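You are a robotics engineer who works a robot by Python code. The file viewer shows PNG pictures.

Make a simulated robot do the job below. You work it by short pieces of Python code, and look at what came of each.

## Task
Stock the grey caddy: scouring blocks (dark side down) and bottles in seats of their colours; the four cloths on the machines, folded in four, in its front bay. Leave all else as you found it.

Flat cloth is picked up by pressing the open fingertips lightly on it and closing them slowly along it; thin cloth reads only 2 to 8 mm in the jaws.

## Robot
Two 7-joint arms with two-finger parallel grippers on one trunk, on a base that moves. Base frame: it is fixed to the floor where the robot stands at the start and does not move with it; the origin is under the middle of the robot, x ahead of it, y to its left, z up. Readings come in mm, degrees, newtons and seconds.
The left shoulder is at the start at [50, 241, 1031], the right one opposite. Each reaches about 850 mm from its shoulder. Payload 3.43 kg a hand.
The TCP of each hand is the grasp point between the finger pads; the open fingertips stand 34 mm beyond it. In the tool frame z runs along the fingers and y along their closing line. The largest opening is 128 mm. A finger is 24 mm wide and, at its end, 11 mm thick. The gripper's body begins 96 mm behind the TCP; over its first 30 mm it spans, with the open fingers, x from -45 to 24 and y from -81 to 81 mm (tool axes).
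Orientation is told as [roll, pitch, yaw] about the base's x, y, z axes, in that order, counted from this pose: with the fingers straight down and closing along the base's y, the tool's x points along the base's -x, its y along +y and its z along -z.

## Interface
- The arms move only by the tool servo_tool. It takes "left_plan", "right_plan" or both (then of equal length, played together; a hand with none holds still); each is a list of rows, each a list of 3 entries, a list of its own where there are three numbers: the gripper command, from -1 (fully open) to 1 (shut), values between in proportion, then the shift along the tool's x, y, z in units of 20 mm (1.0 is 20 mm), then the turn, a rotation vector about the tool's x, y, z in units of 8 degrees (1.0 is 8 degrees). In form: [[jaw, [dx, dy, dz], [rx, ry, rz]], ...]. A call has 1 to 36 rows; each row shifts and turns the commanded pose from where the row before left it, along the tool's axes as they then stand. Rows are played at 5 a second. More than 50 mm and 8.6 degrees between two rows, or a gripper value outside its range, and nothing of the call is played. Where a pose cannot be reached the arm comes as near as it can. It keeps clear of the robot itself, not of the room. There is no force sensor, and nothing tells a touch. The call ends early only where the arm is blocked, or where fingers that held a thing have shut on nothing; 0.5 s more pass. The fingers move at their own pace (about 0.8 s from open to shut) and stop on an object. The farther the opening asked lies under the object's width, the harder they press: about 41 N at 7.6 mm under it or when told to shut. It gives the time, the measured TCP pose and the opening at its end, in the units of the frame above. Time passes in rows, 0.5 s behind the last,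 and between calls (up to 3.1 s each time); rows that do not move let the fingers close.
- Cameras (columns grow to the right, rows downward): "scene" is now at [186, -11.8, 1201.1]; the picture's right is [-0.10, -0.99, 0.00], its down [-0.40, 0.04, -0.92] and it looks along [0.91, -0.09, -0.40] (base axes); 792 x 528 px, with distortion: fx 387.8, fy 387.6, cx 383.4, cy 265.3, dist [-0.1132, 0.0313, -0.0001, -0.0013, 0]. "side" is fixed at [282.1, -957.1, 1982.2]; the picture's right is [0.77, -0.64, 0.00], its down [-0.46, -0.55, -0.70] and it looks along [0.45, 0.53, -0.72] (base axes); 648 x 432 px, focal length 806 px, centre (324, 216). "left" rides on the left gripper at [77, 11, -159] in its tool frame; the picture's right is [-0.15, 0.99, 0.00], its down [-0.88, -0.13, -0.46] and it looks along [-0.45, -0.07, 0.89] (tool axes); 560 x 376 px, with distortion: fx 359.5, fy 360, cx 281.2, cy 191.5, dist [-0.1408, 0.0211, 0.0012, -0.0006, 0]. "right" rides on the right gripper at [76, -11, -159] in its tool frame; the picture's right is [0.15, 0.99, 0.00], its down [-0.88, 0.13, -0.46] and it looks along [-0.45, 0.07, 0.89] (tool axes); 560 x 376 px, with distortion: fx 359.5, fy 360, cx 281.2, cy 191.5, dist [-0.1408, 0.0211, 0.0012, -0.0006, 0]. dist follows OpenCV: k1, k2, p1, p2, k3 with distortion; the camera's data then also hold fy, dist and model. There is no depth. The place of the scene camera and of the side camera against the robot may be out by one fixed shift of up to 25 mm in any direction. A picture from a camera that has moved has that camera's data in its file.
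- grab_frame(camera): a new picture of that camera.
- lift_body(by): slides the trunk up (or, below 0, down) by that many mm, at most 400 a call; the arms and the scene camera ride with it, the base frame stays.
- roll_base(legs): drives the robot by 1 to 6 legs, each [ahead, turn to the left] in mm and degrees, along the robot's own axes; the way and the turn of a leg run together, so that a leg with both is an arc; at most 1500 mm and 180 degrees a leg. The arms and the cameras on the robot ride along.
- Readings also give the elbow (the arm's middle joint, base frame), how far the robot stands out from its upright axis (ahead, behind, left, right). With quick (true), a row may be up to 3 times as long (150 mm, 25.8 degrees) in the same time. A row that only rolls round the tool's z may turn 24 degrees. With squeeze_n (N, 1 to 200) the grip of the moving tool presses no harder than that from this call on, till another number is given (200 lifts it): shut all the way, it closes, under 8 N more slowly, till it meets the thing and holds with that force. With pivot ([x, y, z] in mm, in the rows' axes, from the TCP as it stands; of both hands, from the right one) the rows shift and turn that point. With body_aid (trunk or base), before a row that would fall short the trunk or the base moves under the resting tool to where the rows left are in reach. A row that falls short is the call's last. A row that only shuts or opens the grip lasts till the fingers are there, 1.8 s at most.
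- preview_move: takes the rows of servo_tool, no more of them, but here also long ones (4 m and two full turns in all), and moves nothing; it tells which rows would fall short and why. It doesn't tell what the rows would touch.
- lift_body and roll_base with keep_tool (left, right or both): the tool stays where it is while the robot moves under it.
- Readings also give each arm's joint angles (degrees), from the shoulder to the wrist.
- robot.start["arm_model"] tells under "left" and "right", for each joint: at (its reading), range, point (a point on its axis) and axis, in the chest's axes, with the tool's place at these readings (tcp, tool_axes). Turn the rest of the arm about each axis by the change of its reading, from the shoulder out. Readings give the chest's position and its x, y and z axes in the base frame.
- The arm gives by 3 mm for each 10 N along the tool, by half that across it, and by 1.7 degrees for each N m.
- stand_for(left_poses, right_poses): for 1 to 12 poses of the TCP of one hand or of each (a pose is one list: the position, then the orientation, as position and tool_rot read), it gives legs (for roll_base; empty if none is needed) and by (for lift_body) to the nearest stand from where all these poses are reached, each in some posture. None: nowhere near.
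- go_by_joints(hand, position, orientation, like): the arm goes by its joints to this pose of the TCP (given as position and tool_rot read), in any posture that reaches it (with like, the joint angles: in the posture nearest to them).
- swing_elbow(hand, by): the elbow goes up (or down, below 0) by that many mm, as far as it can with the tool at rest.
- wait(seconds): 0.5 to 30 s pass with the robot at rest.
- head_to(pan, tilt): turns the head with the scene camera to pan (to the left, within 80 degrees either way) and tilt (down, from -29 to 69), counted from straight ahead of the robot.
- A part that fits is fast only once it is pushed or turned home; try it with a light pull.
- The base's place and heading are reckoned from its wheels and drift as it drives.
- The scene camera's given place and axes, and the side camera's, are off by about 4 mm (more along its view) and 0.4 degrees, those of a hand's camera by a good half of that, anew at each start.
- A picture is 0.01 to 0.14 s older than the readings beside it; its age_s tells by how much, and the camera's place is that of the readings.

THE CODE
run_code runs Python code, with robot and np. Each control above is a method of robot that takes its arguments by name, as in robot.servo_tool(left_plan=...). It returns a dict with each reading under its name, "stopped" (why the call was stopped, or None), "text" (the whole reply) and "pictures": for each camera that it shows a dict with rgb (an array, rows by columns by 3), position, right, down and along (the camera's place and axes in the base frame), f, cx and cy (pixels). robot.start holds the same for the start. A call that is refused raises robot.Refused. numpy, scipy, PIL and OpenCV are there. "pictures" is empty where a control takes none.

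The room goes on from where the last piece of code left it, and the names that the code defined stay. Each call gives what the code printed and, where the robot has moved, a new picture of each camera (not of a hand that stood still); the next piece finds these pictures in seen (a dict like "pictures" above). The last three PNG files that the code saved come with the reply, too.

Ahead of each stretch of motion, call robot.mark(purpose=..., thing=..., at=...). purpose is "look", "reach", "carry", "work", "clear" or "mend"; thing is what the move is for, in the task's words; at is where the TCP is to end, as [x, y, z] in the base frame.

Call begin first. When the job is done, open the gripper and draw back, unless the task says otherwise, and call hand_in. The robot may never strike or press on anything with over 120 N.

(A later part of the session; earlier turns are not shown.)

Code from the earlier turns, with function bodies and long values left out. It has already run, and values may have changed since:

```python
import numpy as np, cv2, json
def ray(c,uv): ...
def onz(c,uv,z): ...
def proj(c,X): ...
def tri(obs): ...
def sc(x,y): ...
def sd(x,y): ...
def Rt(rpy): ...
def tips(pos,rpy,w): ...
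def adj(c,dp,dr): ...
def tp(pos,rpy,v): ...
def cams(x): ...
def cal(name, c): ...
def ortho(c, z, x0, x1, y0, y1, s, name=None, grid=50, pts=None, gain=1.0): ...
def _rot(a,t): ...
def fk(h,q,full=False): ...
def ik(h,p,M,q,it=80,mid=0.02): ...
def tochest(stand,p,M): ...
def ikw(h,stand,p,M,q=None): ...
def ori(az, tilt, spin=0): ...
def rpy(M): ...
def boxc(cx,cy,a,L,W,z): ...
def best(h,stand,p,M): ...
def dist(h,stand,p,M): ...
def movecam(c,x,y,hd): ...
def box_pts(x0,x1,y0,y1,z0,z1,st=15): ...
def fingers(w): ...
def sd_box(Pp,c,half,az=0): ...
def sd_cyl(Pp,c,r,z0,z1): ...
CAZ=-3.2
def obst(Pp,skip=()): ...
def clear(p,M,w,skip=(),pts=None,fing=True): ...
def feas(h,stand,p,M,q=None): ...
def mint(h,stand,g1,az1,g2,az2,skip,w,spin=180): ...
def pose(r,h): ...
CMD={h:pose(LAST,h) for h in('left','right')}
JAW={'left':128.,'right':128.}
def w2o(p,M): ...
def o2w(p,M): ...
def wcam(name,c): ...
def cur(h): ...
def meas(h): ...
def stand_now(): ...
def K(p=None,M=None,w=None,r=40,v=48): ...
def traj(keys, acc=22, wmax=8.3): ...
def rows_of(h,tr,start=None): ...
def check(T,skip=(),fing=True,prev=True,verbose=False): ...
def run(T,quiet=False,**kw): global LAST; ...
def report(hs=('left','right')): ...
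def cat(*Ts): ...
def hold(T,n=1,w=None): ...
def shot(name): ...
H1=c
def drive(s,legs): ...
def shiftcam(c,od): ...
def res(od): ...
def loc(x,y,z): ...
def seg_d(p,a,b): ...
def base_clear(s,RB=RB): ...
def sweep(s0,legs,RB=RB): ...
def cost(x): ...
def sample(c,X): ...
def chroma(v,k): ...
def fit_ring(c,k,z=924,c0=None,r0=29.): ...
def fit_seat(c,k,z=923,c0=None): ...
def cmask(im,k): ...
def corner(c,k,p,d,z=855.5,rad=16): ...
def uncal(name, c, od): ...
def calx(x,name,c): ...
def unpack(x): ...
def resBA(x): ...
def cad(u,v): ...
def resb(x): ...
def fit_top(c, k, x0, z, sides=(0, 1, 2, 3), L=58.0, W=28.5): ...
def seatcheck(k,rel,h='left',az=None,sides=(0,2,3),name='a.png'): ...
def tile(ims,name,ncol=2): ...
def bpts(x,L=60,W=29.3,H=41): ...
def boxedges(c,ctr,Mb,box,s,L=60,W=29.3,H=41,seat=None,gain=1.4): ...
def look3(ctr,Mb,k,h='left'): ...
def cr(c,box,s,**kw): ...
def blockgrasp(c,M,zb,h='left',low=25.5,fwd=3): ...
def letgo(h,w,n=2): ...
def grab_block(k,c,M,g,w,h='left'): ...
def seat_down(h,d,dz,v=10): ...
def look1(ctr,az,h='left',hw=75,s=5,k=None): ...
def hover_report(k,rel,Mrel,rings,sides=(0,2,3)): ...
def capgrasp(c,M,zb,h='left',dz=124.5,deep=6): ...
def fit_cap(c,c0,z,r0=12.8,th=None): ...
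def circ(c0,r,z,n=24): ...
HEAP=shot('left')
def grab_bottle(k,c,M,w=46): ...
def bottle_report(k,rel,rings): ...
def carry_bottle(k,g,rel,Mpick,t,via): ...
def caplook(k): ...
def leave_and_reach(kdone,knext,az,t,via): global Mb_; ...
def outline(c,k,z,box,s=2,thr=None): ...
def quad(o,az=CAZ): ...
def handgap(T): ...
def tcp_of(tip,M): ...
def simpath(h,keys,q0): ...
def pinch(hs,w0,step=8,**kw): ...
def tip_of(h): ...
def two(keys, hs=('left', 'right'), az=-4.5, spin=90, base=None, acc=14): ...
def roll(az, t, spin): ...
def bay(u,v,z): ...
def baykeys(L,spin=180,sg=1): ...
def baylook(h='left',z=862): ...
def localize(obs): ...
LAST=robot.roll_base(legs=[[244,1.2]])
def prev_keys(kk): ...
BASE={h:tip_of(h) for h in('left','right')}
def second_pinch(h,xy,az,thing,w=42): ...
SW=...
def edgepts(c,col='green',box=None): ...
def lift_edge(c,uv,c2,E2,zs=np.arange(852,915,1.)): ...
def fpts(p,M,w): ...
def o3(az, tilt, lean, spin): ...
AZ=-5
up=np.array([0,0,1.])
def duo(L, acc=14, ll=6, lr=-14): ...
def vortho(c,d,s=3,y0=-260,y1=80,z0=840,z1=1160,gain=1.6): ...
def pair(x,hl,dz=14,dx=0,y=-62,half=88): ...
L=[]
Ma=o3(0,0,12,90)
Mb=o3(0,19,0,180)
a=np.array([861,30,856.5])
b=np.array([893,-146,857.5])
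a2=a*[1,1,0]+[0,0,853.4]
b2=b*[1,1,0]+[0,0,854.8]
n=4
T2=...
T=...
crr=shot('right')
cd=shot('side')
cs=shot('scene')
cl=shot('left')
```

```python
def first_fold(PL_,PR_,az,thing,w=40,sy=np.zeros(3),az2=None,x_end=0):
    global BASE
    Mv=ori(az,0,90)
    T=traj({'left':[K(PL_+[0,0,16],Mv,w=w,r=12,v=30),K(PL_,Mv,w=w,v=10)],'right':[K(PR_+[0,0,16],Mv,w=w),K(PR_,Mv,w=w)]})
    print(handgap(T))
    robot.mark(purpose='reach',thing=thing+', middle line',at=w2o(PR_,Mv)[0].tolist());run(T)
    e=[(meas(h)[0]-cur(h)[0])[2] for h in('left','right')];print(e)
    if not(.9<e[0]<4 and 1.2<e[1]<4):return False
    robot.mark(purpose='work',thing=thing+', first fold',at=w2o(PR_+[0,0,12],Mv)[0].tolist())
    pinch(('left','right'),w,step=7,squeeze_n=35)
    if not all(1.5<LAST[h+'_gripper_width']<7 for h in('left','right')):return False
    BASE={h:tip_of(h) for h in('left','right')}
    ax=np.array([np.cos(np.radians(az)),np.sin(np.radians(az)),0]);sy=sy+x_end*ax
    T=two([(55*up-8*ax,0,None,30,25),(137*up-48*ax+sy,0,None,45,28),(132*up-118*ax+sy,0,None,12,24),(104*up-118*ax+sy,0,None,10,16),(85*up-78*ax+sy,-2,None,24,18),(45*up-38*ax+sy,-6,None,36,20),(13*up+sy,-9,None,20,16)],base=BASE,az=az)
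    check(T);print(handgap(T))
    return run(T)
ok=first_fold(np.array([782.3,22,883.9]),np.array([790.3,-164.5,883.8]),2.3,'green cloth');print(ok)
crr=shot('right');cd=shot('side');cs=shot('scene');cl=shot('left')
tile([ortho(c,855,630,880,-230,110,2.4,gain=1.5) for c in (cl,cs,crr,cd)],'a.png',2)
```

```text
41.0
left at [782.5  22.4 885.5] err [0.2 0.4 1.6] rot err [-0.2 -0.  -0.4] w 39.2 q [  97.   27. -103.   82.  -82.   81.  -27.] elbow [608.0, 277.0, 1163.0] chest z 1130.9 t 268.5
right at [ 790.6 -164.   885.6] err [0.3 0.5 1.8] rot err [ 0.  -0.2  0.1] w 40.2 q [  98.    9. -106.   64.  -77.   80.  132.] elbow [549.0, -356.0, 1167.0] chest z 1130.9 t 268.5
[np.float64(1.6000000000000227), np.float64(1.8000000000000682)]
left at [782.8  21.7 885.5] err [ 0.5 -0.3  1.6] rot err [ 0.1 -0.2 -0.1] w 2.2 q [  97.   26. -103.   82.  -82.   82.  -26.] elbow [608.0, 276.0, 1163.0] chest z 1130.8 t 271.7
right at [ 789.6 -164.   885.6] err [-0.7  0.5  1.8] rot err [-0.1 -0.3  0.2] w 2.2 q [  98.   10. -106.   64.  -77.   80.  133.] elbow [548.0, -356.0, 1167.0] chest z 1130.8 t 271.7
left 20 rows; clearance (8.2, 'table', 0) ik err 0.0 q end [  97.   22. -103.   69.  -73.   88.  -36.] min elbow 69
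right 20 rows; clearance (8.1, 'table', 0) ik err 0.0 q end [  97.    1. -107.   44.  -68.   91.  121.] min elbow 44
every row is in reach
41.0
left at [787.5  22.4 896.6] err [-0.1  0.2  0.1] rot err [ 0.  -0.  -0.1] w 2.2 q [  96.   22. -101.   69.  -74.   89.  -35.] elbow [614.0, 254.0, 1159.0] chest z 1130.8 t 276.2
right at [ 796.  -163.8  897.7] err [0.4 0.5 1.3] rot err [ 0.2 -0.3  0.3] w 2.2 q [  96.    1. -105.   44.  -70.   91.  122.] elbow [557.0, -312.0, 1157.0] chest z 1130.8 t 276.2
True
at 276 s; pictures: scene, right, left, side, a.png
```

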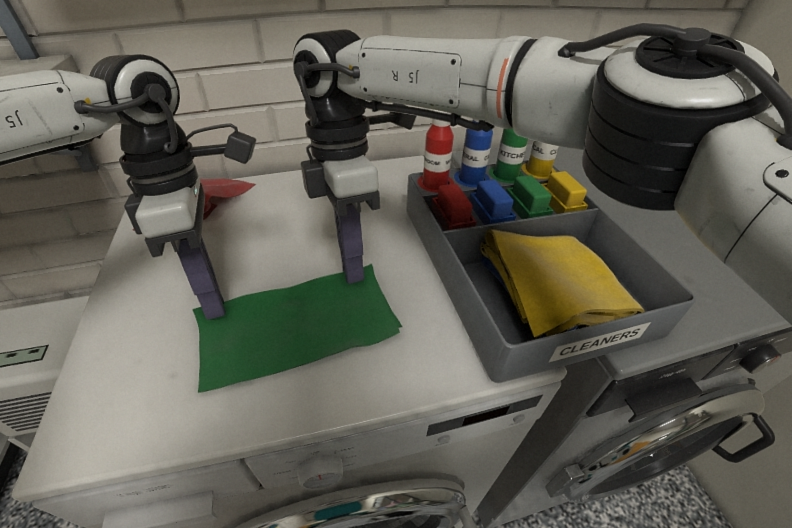

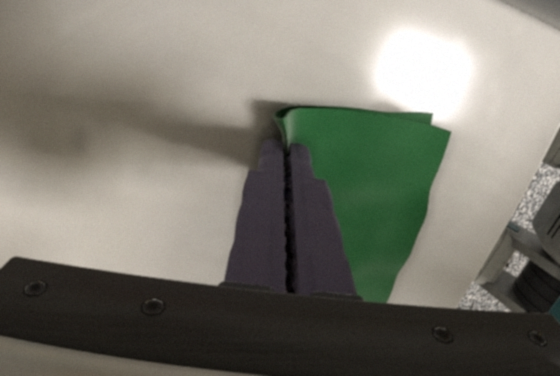

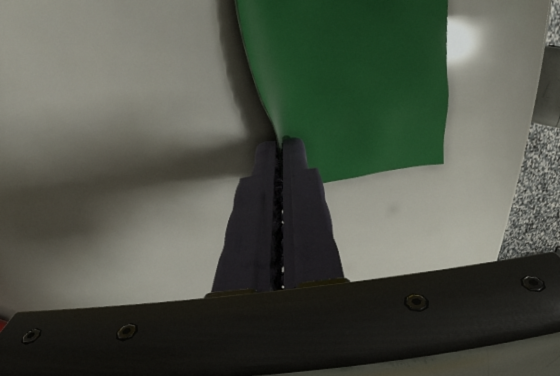

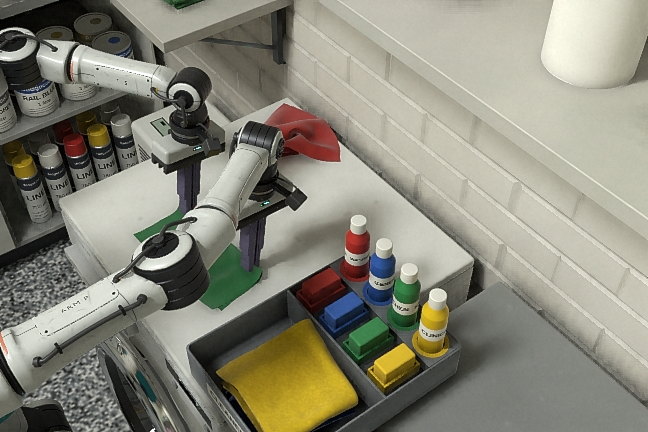

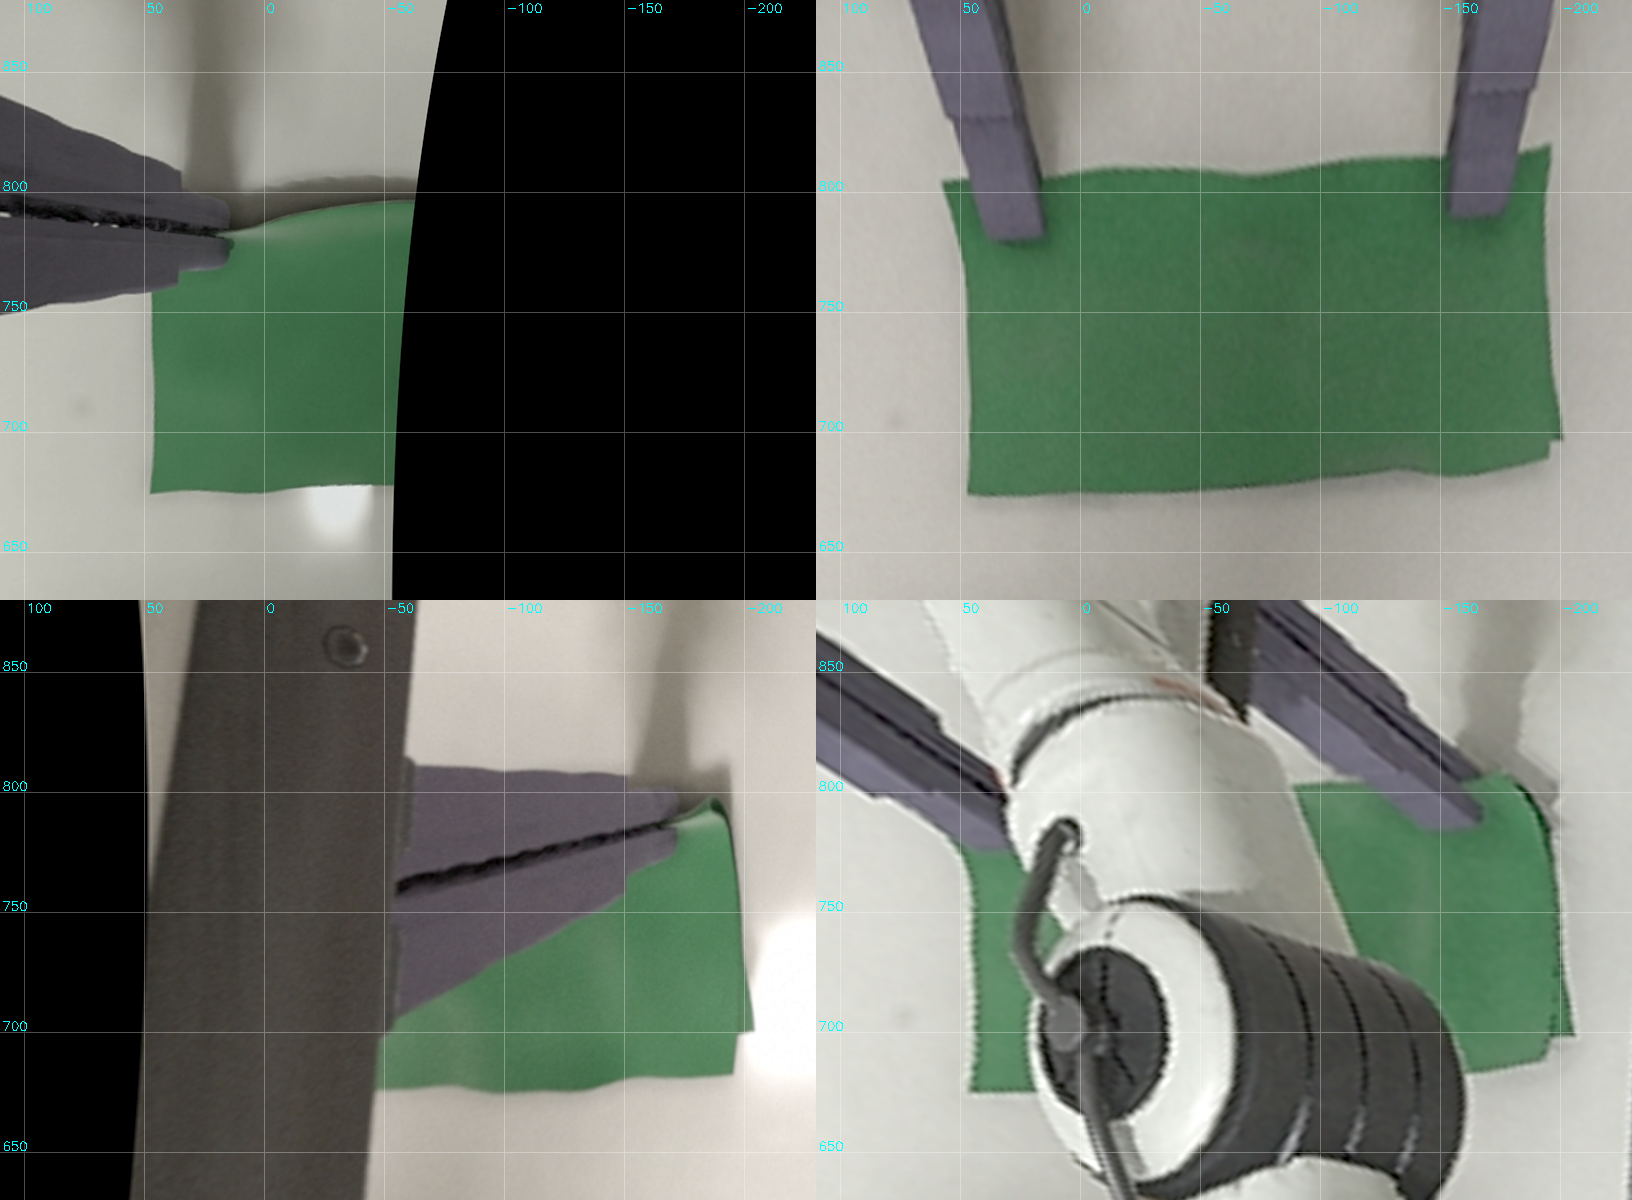

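```python
print(type(HEAP),type(H1))
ims=[]
cams=[c for c in ([HEAP] if 'rgb' in HEAP else list(HEAP.values()))+([H1] if 'rgb' in H1 else list(H1.values()))]
for c in cams:print(np.round(c['position']))
tile([ortho(c,885,960,1180,-70,220,2.2,gain=1.7) for c in cams[:4]+[cs,cd]],'a.png',3)
```

```text
<class 'dict'> <class 'dict'>
[ 938.  -92. 1209.]
[ 891.  103. 1144.]
at 276 s; pictures: a.png
```

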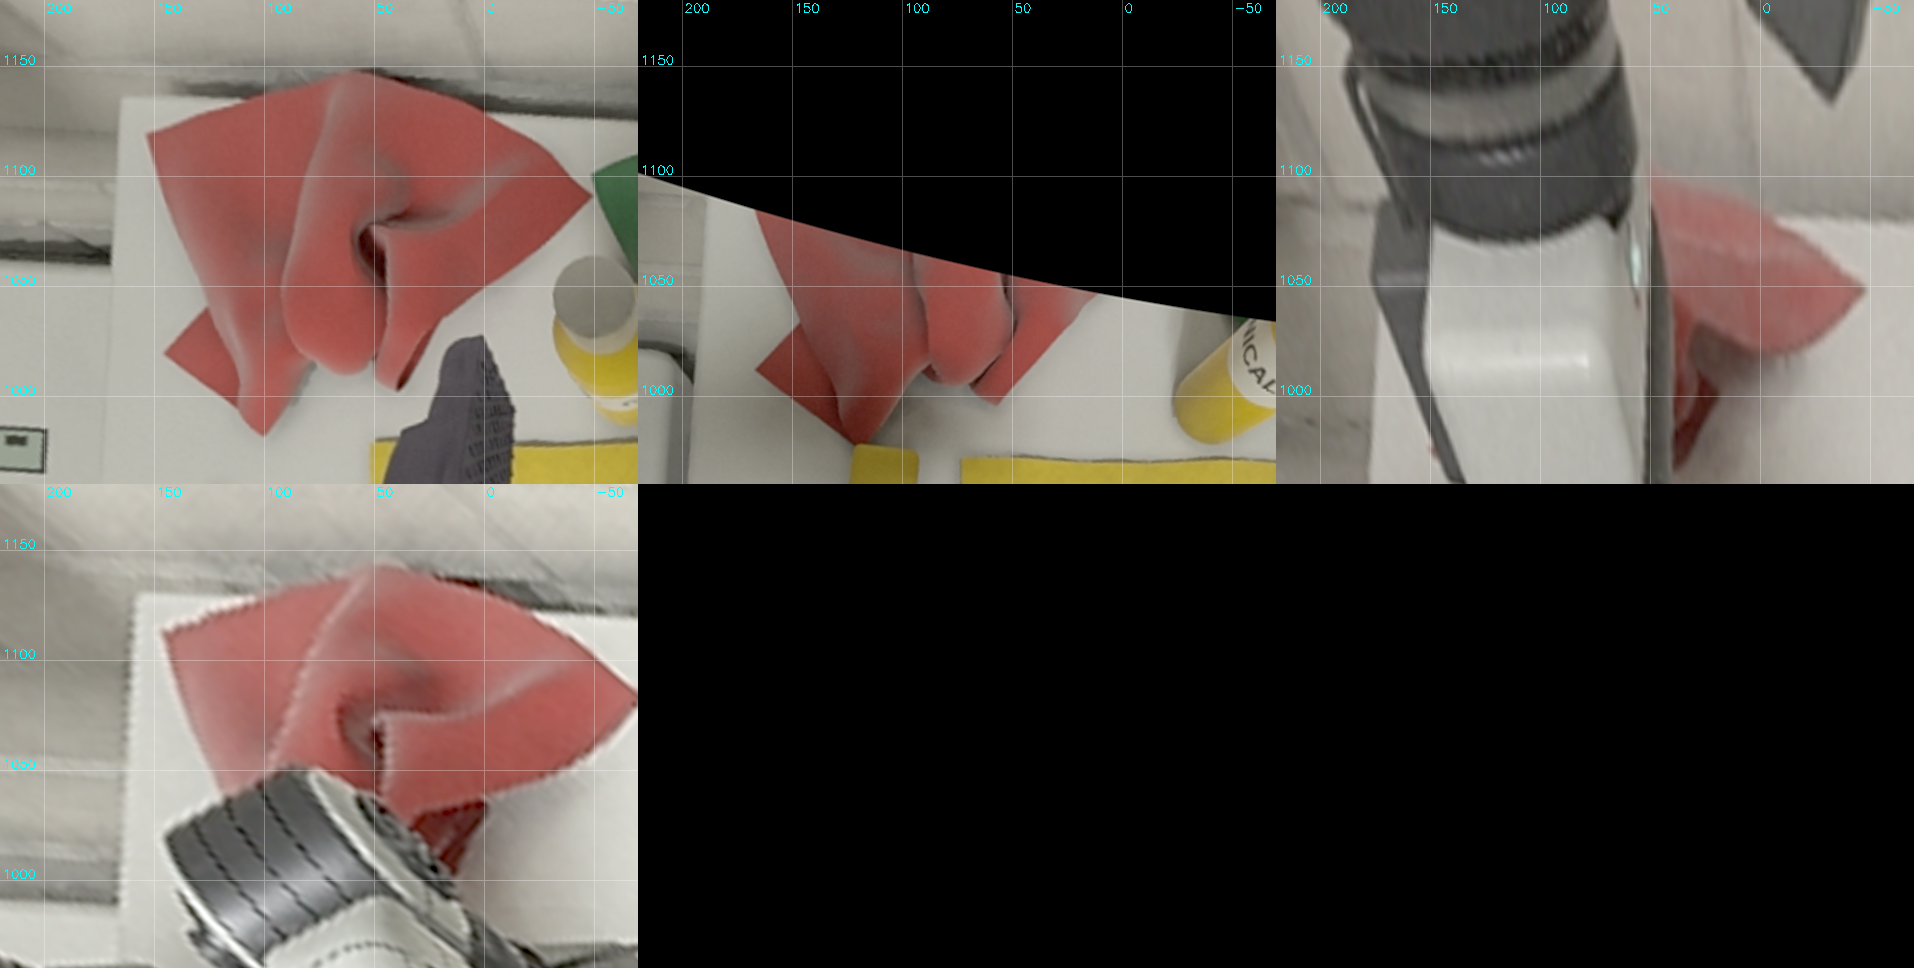

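View /workdir/runs/start0/a.png

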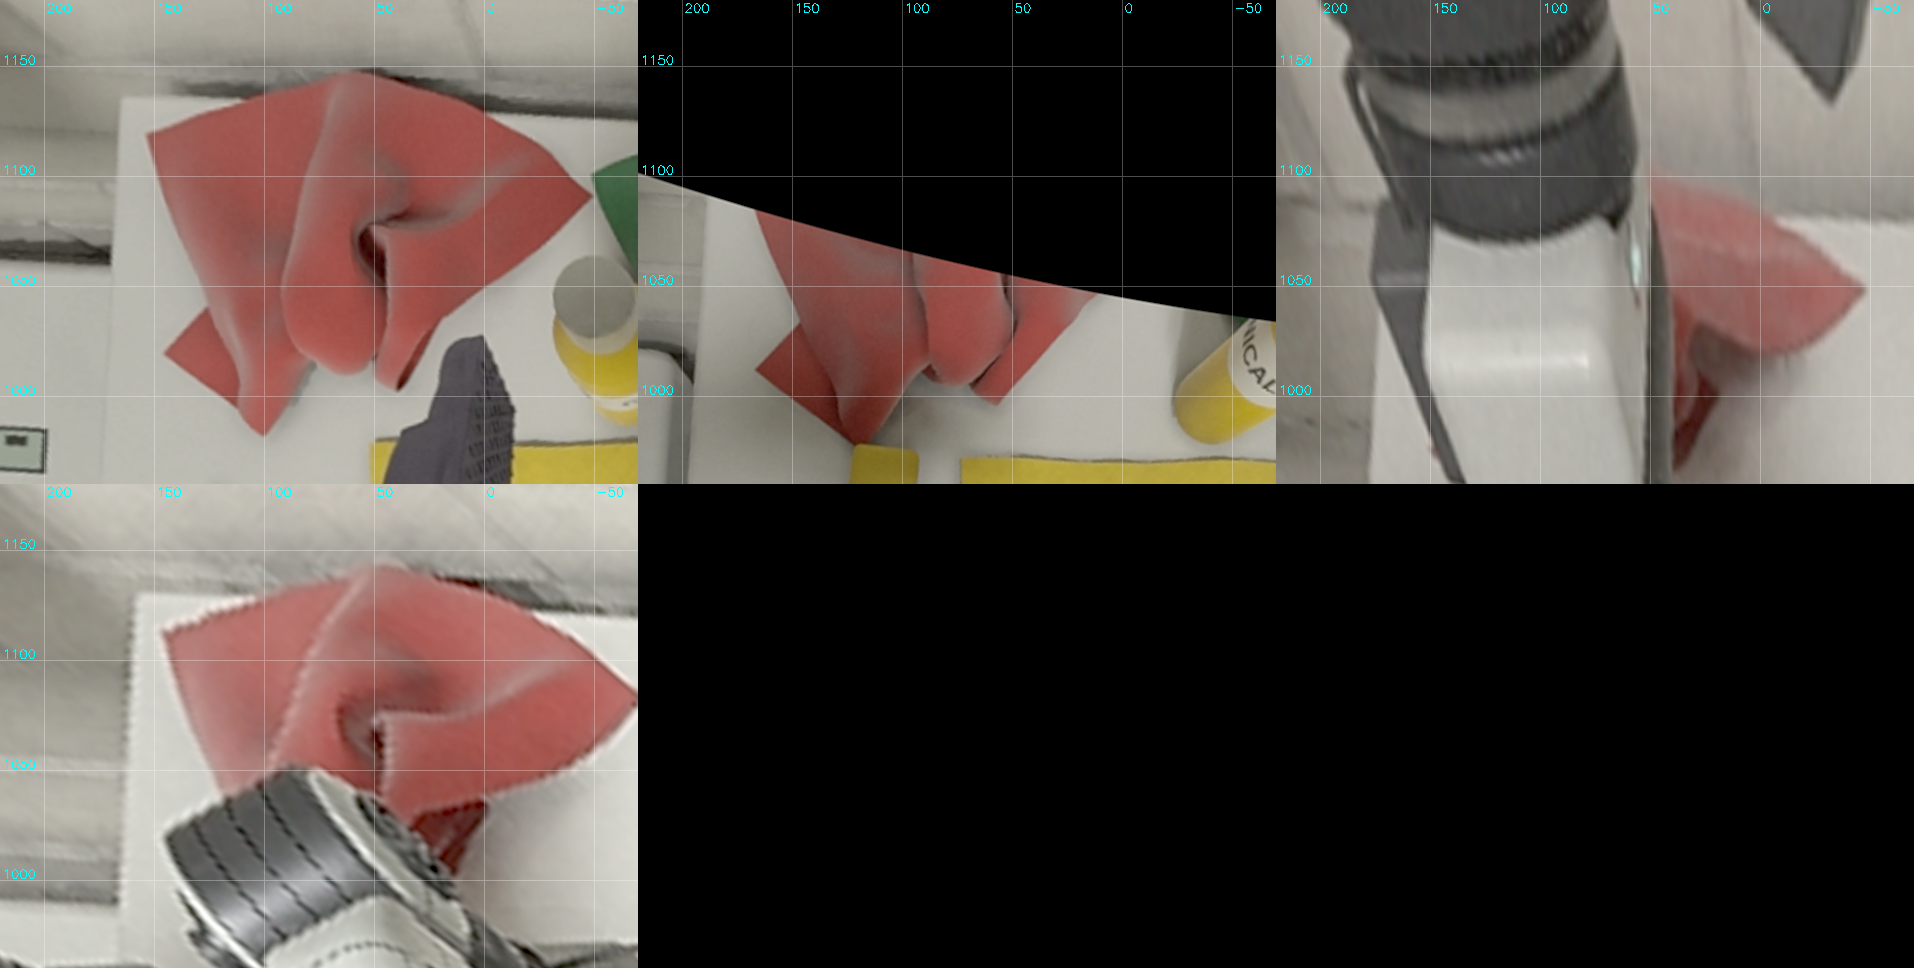

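```python
def release_fold(left_to,Ml_to,wl,xy,az,zh=960):
    pl,Ml0=cur('left');pr,Mr0=cur('right');f=np.array([np.cos(np.radians(az)),np.sin(np.radians(az)),0])
    T={'left':[(pl,Ml0,28),(pl+3*f,Ml0,28),(pl+8*f+[0,0,3],Ml0,28)],'right':[(pr,Mr0,28),(pr+3*f,Mr0,28),(pr+8*f+[0,0,3],Mr0,28)]}
    sv=dict(JAW),dict(CMD)
    for h in T:JAW[h]=28;CMD[h]=w2o(T[h][-1][0],T[h][-1][1])
    M2=ori(az,0,180)
    T2=traj({'left':[K(pl+16*f+[0,6,60],ori(az,0,92),r=40,v=34),K(left_to,Ml_to,w=wl,v=46)],'right':[K(pr+10*f+[0,0,58],ori(az,-3,92),r=40),K([xy[0],xy[1],zh],M2,w=40)]},acc=16)
    JAW.update(sv[0]);CMD.update(sv[1])
    return cat(T,T2)
Mh2=ori(-6,50,180);tipr=np.array([1038,71,876.]);g2=tcp_of(tipr,Mh2)
T=release_fold(g2-62*Mh2[:,2],Mh2,54,(742,-74),2.3)
check(T);print(handgap(T))
```

```text
left 19 rows; clearance (7.0, 'table', 0) ik err 0.0 q end [  90.   38.  -97.   87. -135.   55.   67.] min elbow 66
right 19 rows; clearance (6.9, 'table', 0) ik err 0.0 q end [103.   2. -98.  68. -75.  88.  56.] min elbow 39
every row is in reach
25.0
at 276 s; pictures: scene, side
```

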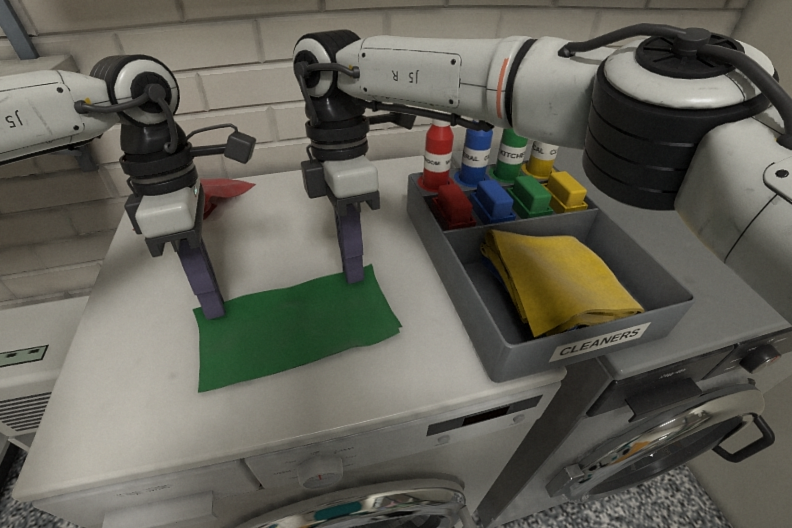

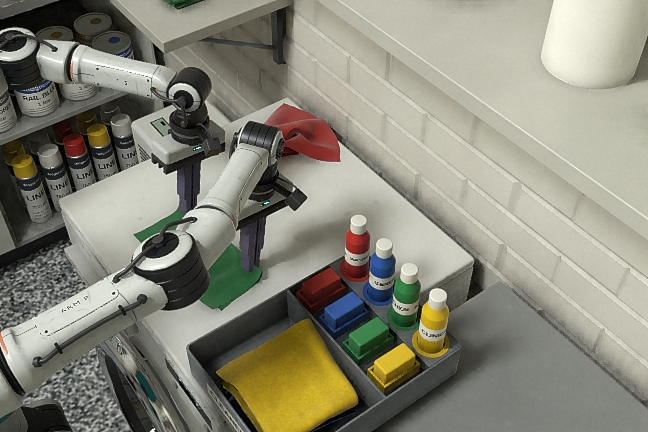

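```python
Mh2=ori(-9,50,180);g2=tcp_of(tipr,Mh2)
T=release_fold(g2-58*Mh2[:,2],Mh2,54,(742,-74),2.3);check(T,prev=False);print(handgap(T))
robot.mark(purpose='reach',thing='green cloth, middle of the strip',at=w2o(np.array([742,-74,886.]),ori(2.3,0,180))[0].tolist())
run(T)
crr=shot('right');cd=shot('side');cs=shot('scene');cl=shot('left')
tile([ortho(c,856,640,860,-230,90,2.4,gain=1.5) for c in (cs,crr,cd)]+[ortho(cl,885,960,1180,-100,220,2.4,gain=1.7,pts=fpts(g2,Mh2,54))],'a.png',2)
```

```text
left 19 rows; clearance (7.0, 'table', 0) ik err 0.0 q end [  89.   40.  -96.   86. -134.   52.   62.] min elbow 66
right 19 rows; clearance (6.9, 'table', 0) ik err 0.0 q end [103.   2. -98.  68. -75.  88.  56.] min elbow 39
30.0
left at [969.3  81.6 935.2] err [ 0.9 -0.4  0.1] rot err [-0.1  0.  -0.1] w 52.2 q [  94.   39. -104.   86. -132.   49.   66.] elbow [585.1, 339.0, 1142.0] chest z 1130.5 t 280.7
right at [742.2 -72.7 961.2] err [0.2 1.3 1.2] rot err [-0.1  0.1  0.2] w 38.2 q [102.   2. -96.  68. -76.  90.  56.] elbow [551.0, -314.0, 1195.0] chest z 1130.5 t 280.7
at 281 s; pictures: scene, right, left, side, a.png
```

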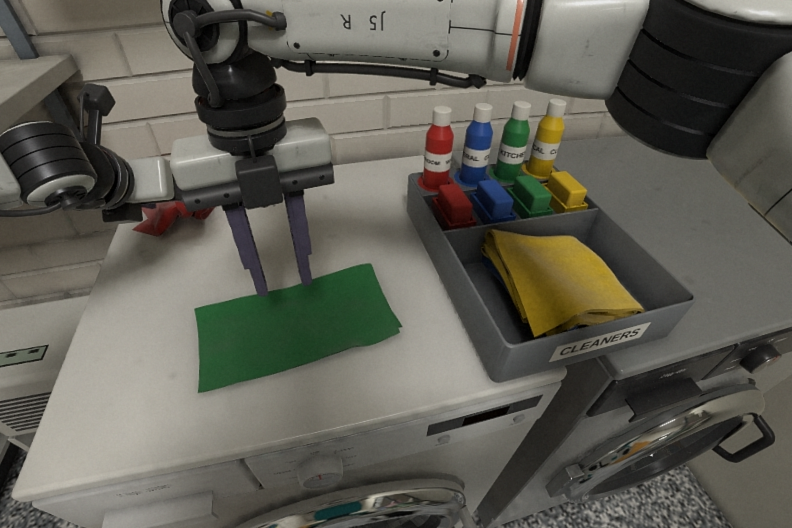

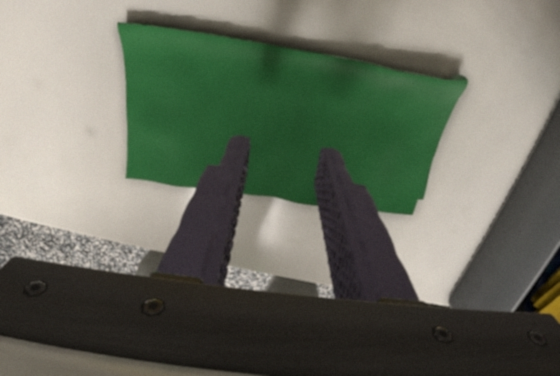

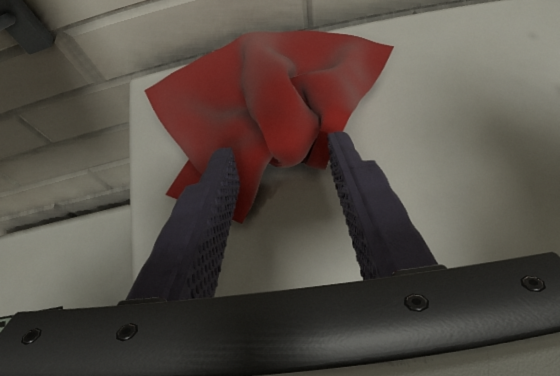

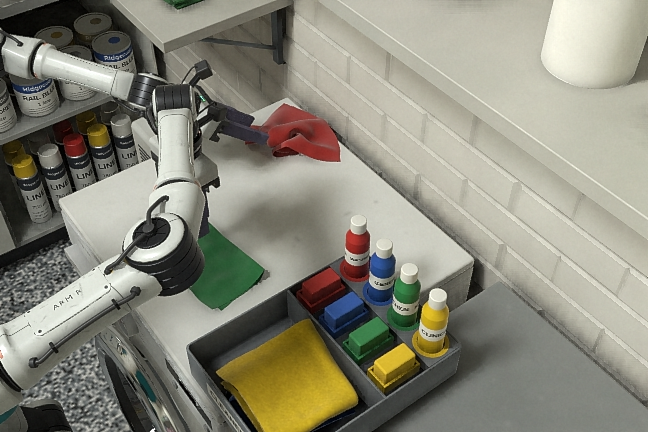

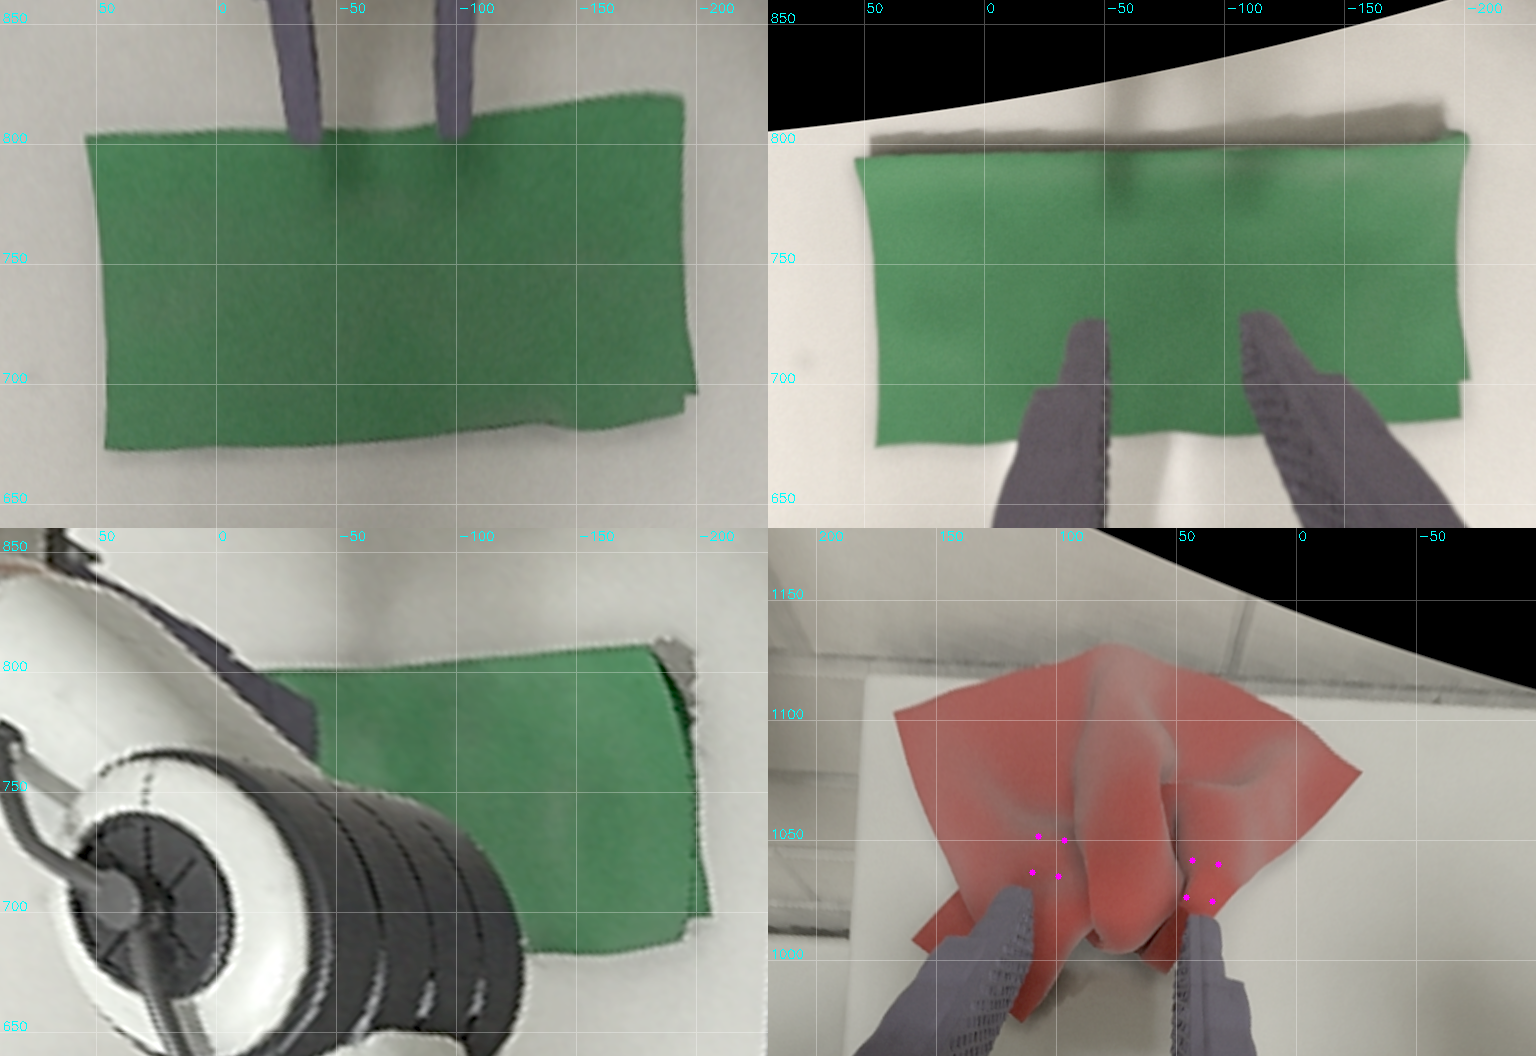

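```python
tile([cr(cs,(460,200,700,390),4,gain=1.6),cr(cd,(180,280,390,432),4.6,gain=1.4)],'a.png',2)
print(CAZ,bay(0,0,0),bay(89,126,0),bay(-89,-126,0),SW)
```

```text
-3.2 [ 681.7 -406.7    0. ] [ 777.6 -285.9    0. ] [ 585.8 -527.5    0. ] [(4, 127, 1019, -4, 40, 26), (4, 72, 1002, -10, 40, 24), (4, 40, 962, -16, 30, 22), (4, 20, 930, -20, 25, 20), (4, -25, 910, -20, 30, 18), (4, -70, 896, -18, 20, 16)]
at 281 s; pictures: a.png
```

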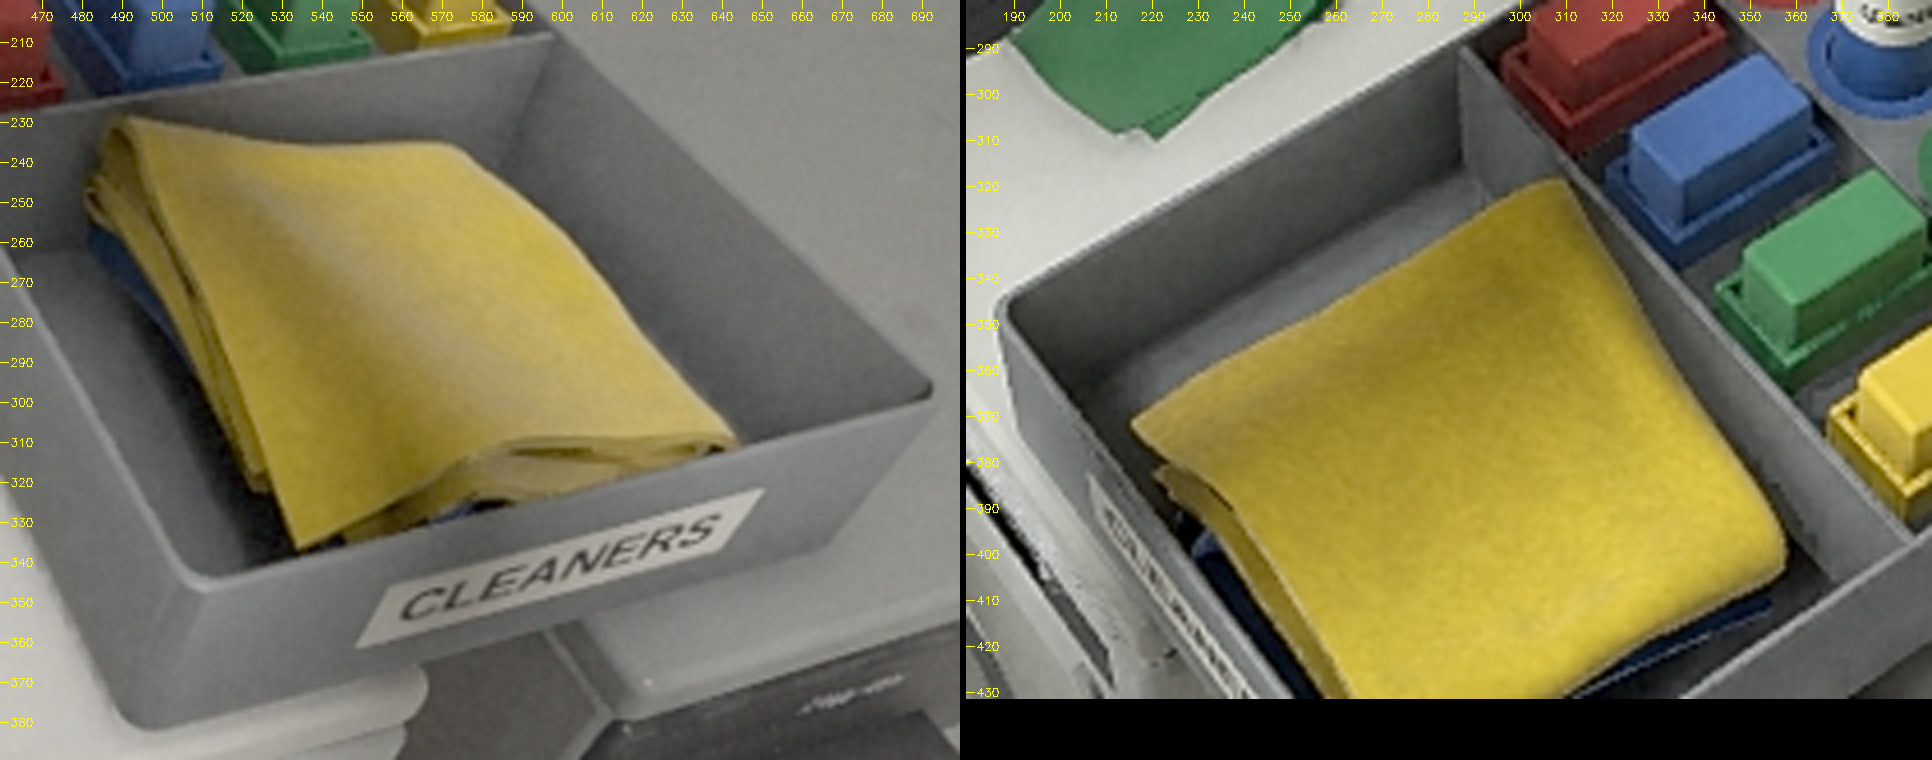

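View /workdir/runs/start0/a.png

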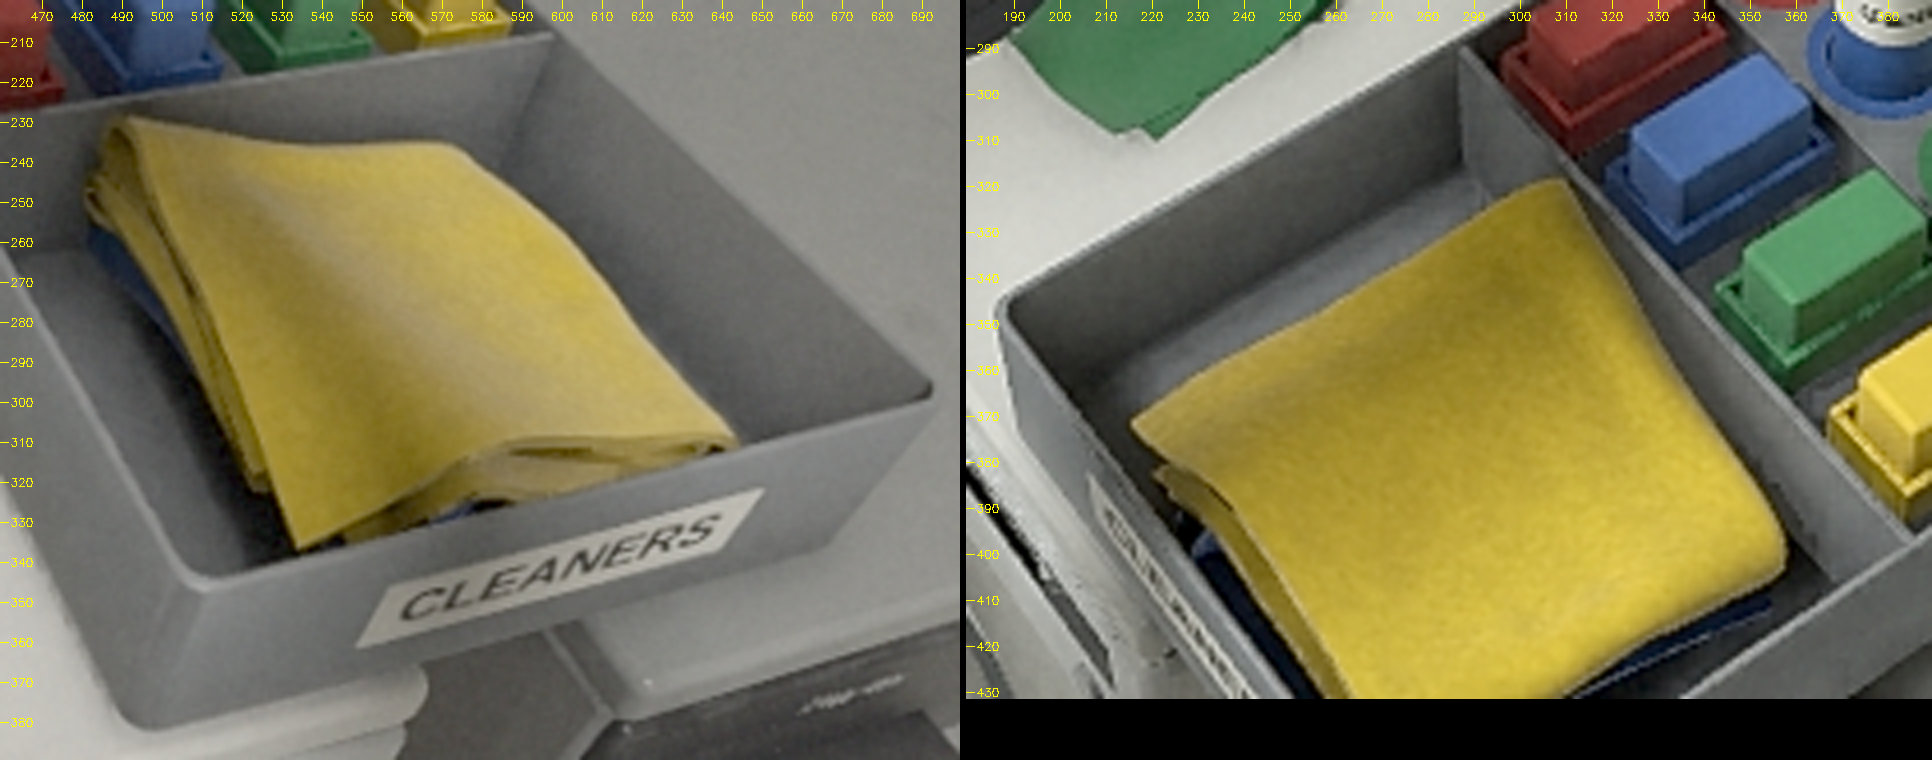

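```python
def tobay(p):
    q=_rot([0,0,1],np.radians(-CAZ))@(np.array(p)-bay(0,0,0));return q.round()
for n,a,b in[('near-left top',(534.3,337),(215.5,372)),('far-left',(492,228.5),(307,318.5)),('far-right',(574,236),(356,397)),('near-left 2nd',(522,322.5),(220.3,382)),('rim FR',(598,207.5),(385,399)),('rim NL',(510,345),(187,347))]:
    X,r=tri([(cs,a),(cd,b)]);print(n,tobay(X),r)
for uv in[(644,310),(586,309.5),(600,255)]:
    print(uv,[tobay(onz(cs,uv,z)) for z in(880,890,900)])
```

```text
near-left top [-78.  76. 895.] [array([-0.1, -0.1]), array([-0. ,  0.1])]
far-left [ 84.  57. 922.] [array([-0.3, -0.4]), array([-0.2,  0.4])]
far-right [ 75. -85. 888.] [array([0.7, 1.1]), array([ 0.6, -1.1])]
near-left 2nd [-64.  71. 882.] [array([ 6.9, 10.6]), array([ 5.2, -7.9])]
rim FR [  93. -128.  921.] [array([0.6, 0.9]), array([ 0.5, -1. ])]
rim NL [-97. 124. 923.] [array([-0. , -0.1]), array([-0.,  0.])]
(644, 310) [array([-70., -97., 880.]), array([-76., -86., 890.]), array([-82., -75., 900.])]
(586, 309.5) [array([-49., -21., 880.]), array([-55., -12., 890.]), array([-62.,  -3., 900.])]
(600, 255) [array([  37., -106.,  880.]), array([ 28., -95., 890.]), array([ 19., -84., 900.])]
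at 281 s; pictures: none, as the robot has not moved
```

```python
def second_pinch2(h,xy,az,thing,w=42,z=885.2):
    M2=ori(az,0,180);P2=np.r_[xy,z]
    T=traj({h:[K(P2+[0,0,22],M2,w=w,r=15,v=45),K(P2,M2,w=w,v=10)]})
    robot.mark(purpose='reach',thing=thing,at=w2o(P2,M2)[0].tolist());run(T)
    e=(meas(h)[0]-cur(h)[0])[2]
    if not 1.3<e<5:return False
    robot.mark(purpose='work',thing=thing+', second fold',at=w2o(P2+[0,0,140],M2)[0].tolist())
    pinch((h,),w,step=7,squeeze_n=35);return LAST[h+'_gripper_width']>3.6
print(second_pinch2('right',(743,-76.5),2.5,'green cloth'))
crr=shot('right');cd=shot('side');cs=shot('scene')
tile([cr(cs,(170,230,420,410),3.6,gain=1.7),cr(crr,(60,0,520,280),2,gain=1.5)],'a.png',2)
```

```text
right at [743.6 -75.5 886.4] err [0.6 1.  1.2] rot err [-0.1  0.1  0. ] w 41.2 q [  96.    2. -100.   69.  -81.   83.   57.] elbow [556.0, -316.0, 1158.0] chest z 1130.5 t 281.9
False
at 282 s; pictures: scene, right, side, a.png
```

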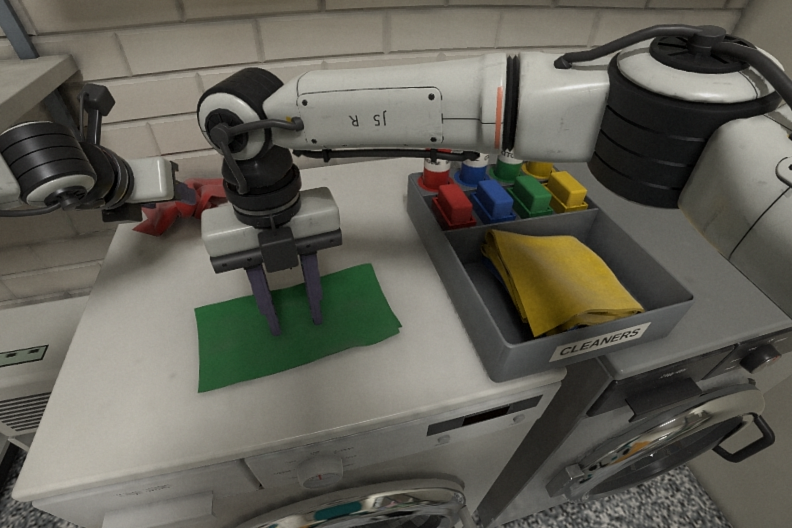

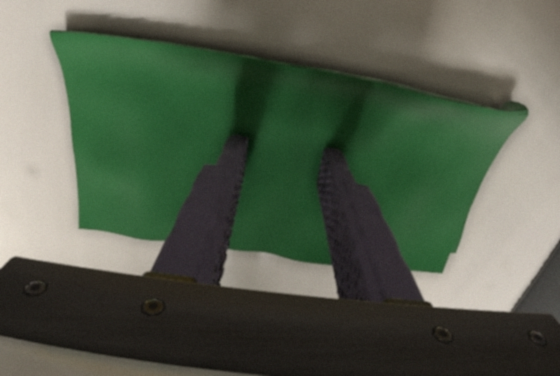

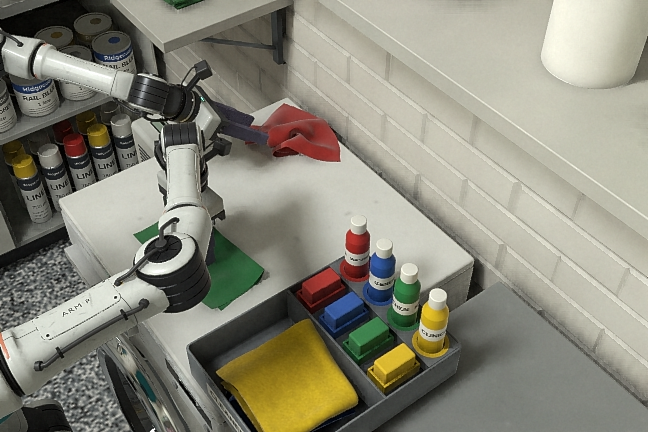

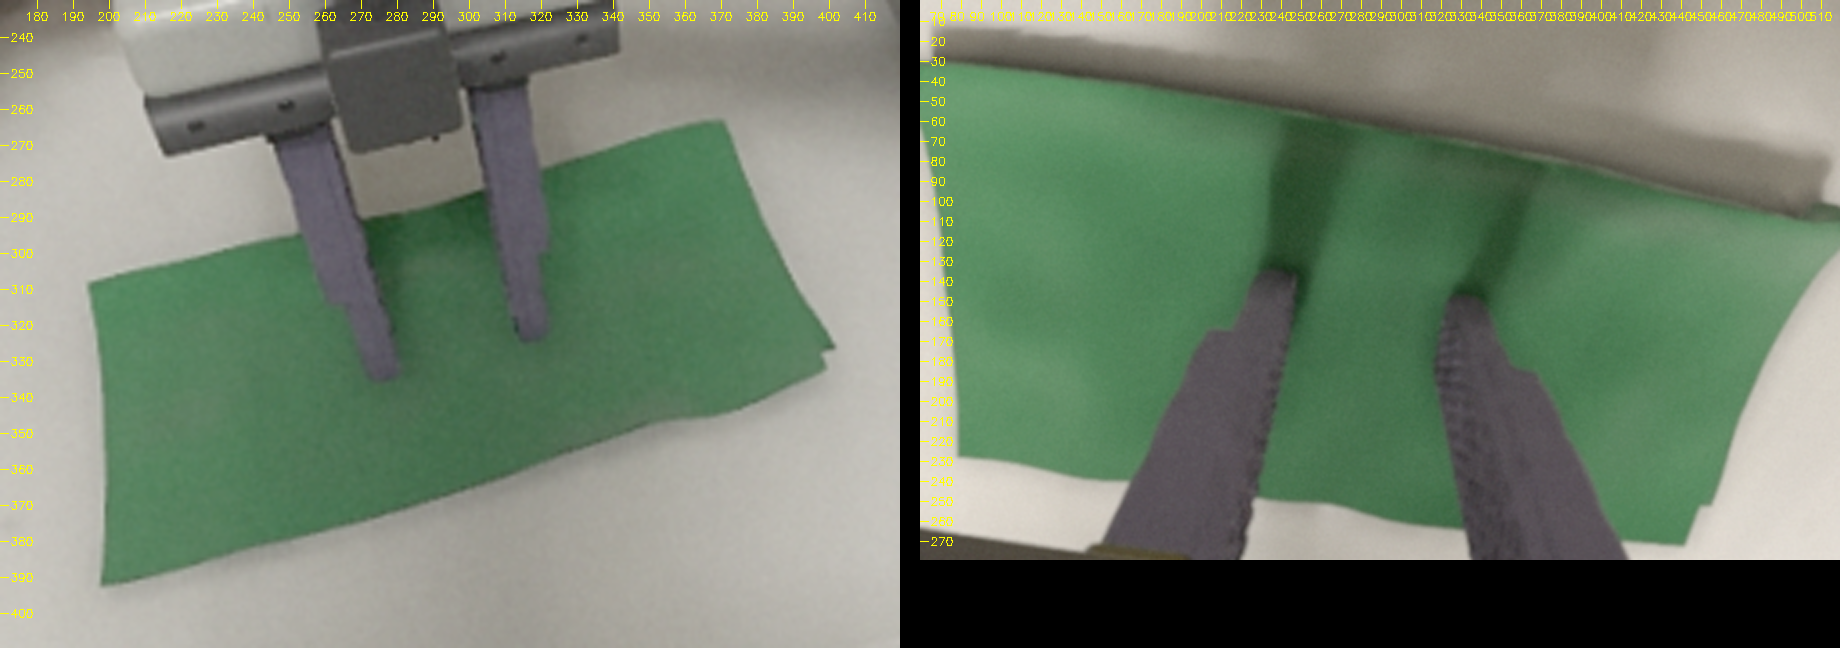

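```python
M2=ori(2.5,0,180);P2=np.array([743,-76.5,883.8])
run({'right':[(P2,M2,42)]})
e=(meas('right')[0]-cur('right')[0])[2]
if 1.5<e<5:
    robot.mark(purpose='work',thing='green cloth, second fold',at=w2o(P2+[0,0,140],M2)[0].tolist())
    pinch(('right',),42,step=7,squeeze_n=35)
crr=shot('right');cd=shot('side');cs=shot('scene')
tile([cr(cs,(170,230,420,410),3.6,gain=1.7),cr(crr,(60,0,520,280),2,gain=1.5)],'a.png',2)
```

```text
right at [743.6 -75.5 886.2] err [0.6 1.  2.4] rot err [-0.1 -0.   0. ] w 41.2 q [  96.    2. -100.   69.  -81.   83.   57.] elbow [556.0, -316.0, 1158.0] chest z 1130.5 t 282.2
right at [743.1 -75.2 886.2] err [0.1 1.3 2.4] rot err [ 0.1 -0.2  0.1] w 2.2 q [  96.    2. -100.   70.  -81.   82.   57.] elbow [556.0, -318.0, 1158.0] chest z 1130.5 t 283.8
at 284 s; pictures: scene, right, side, a.png
```

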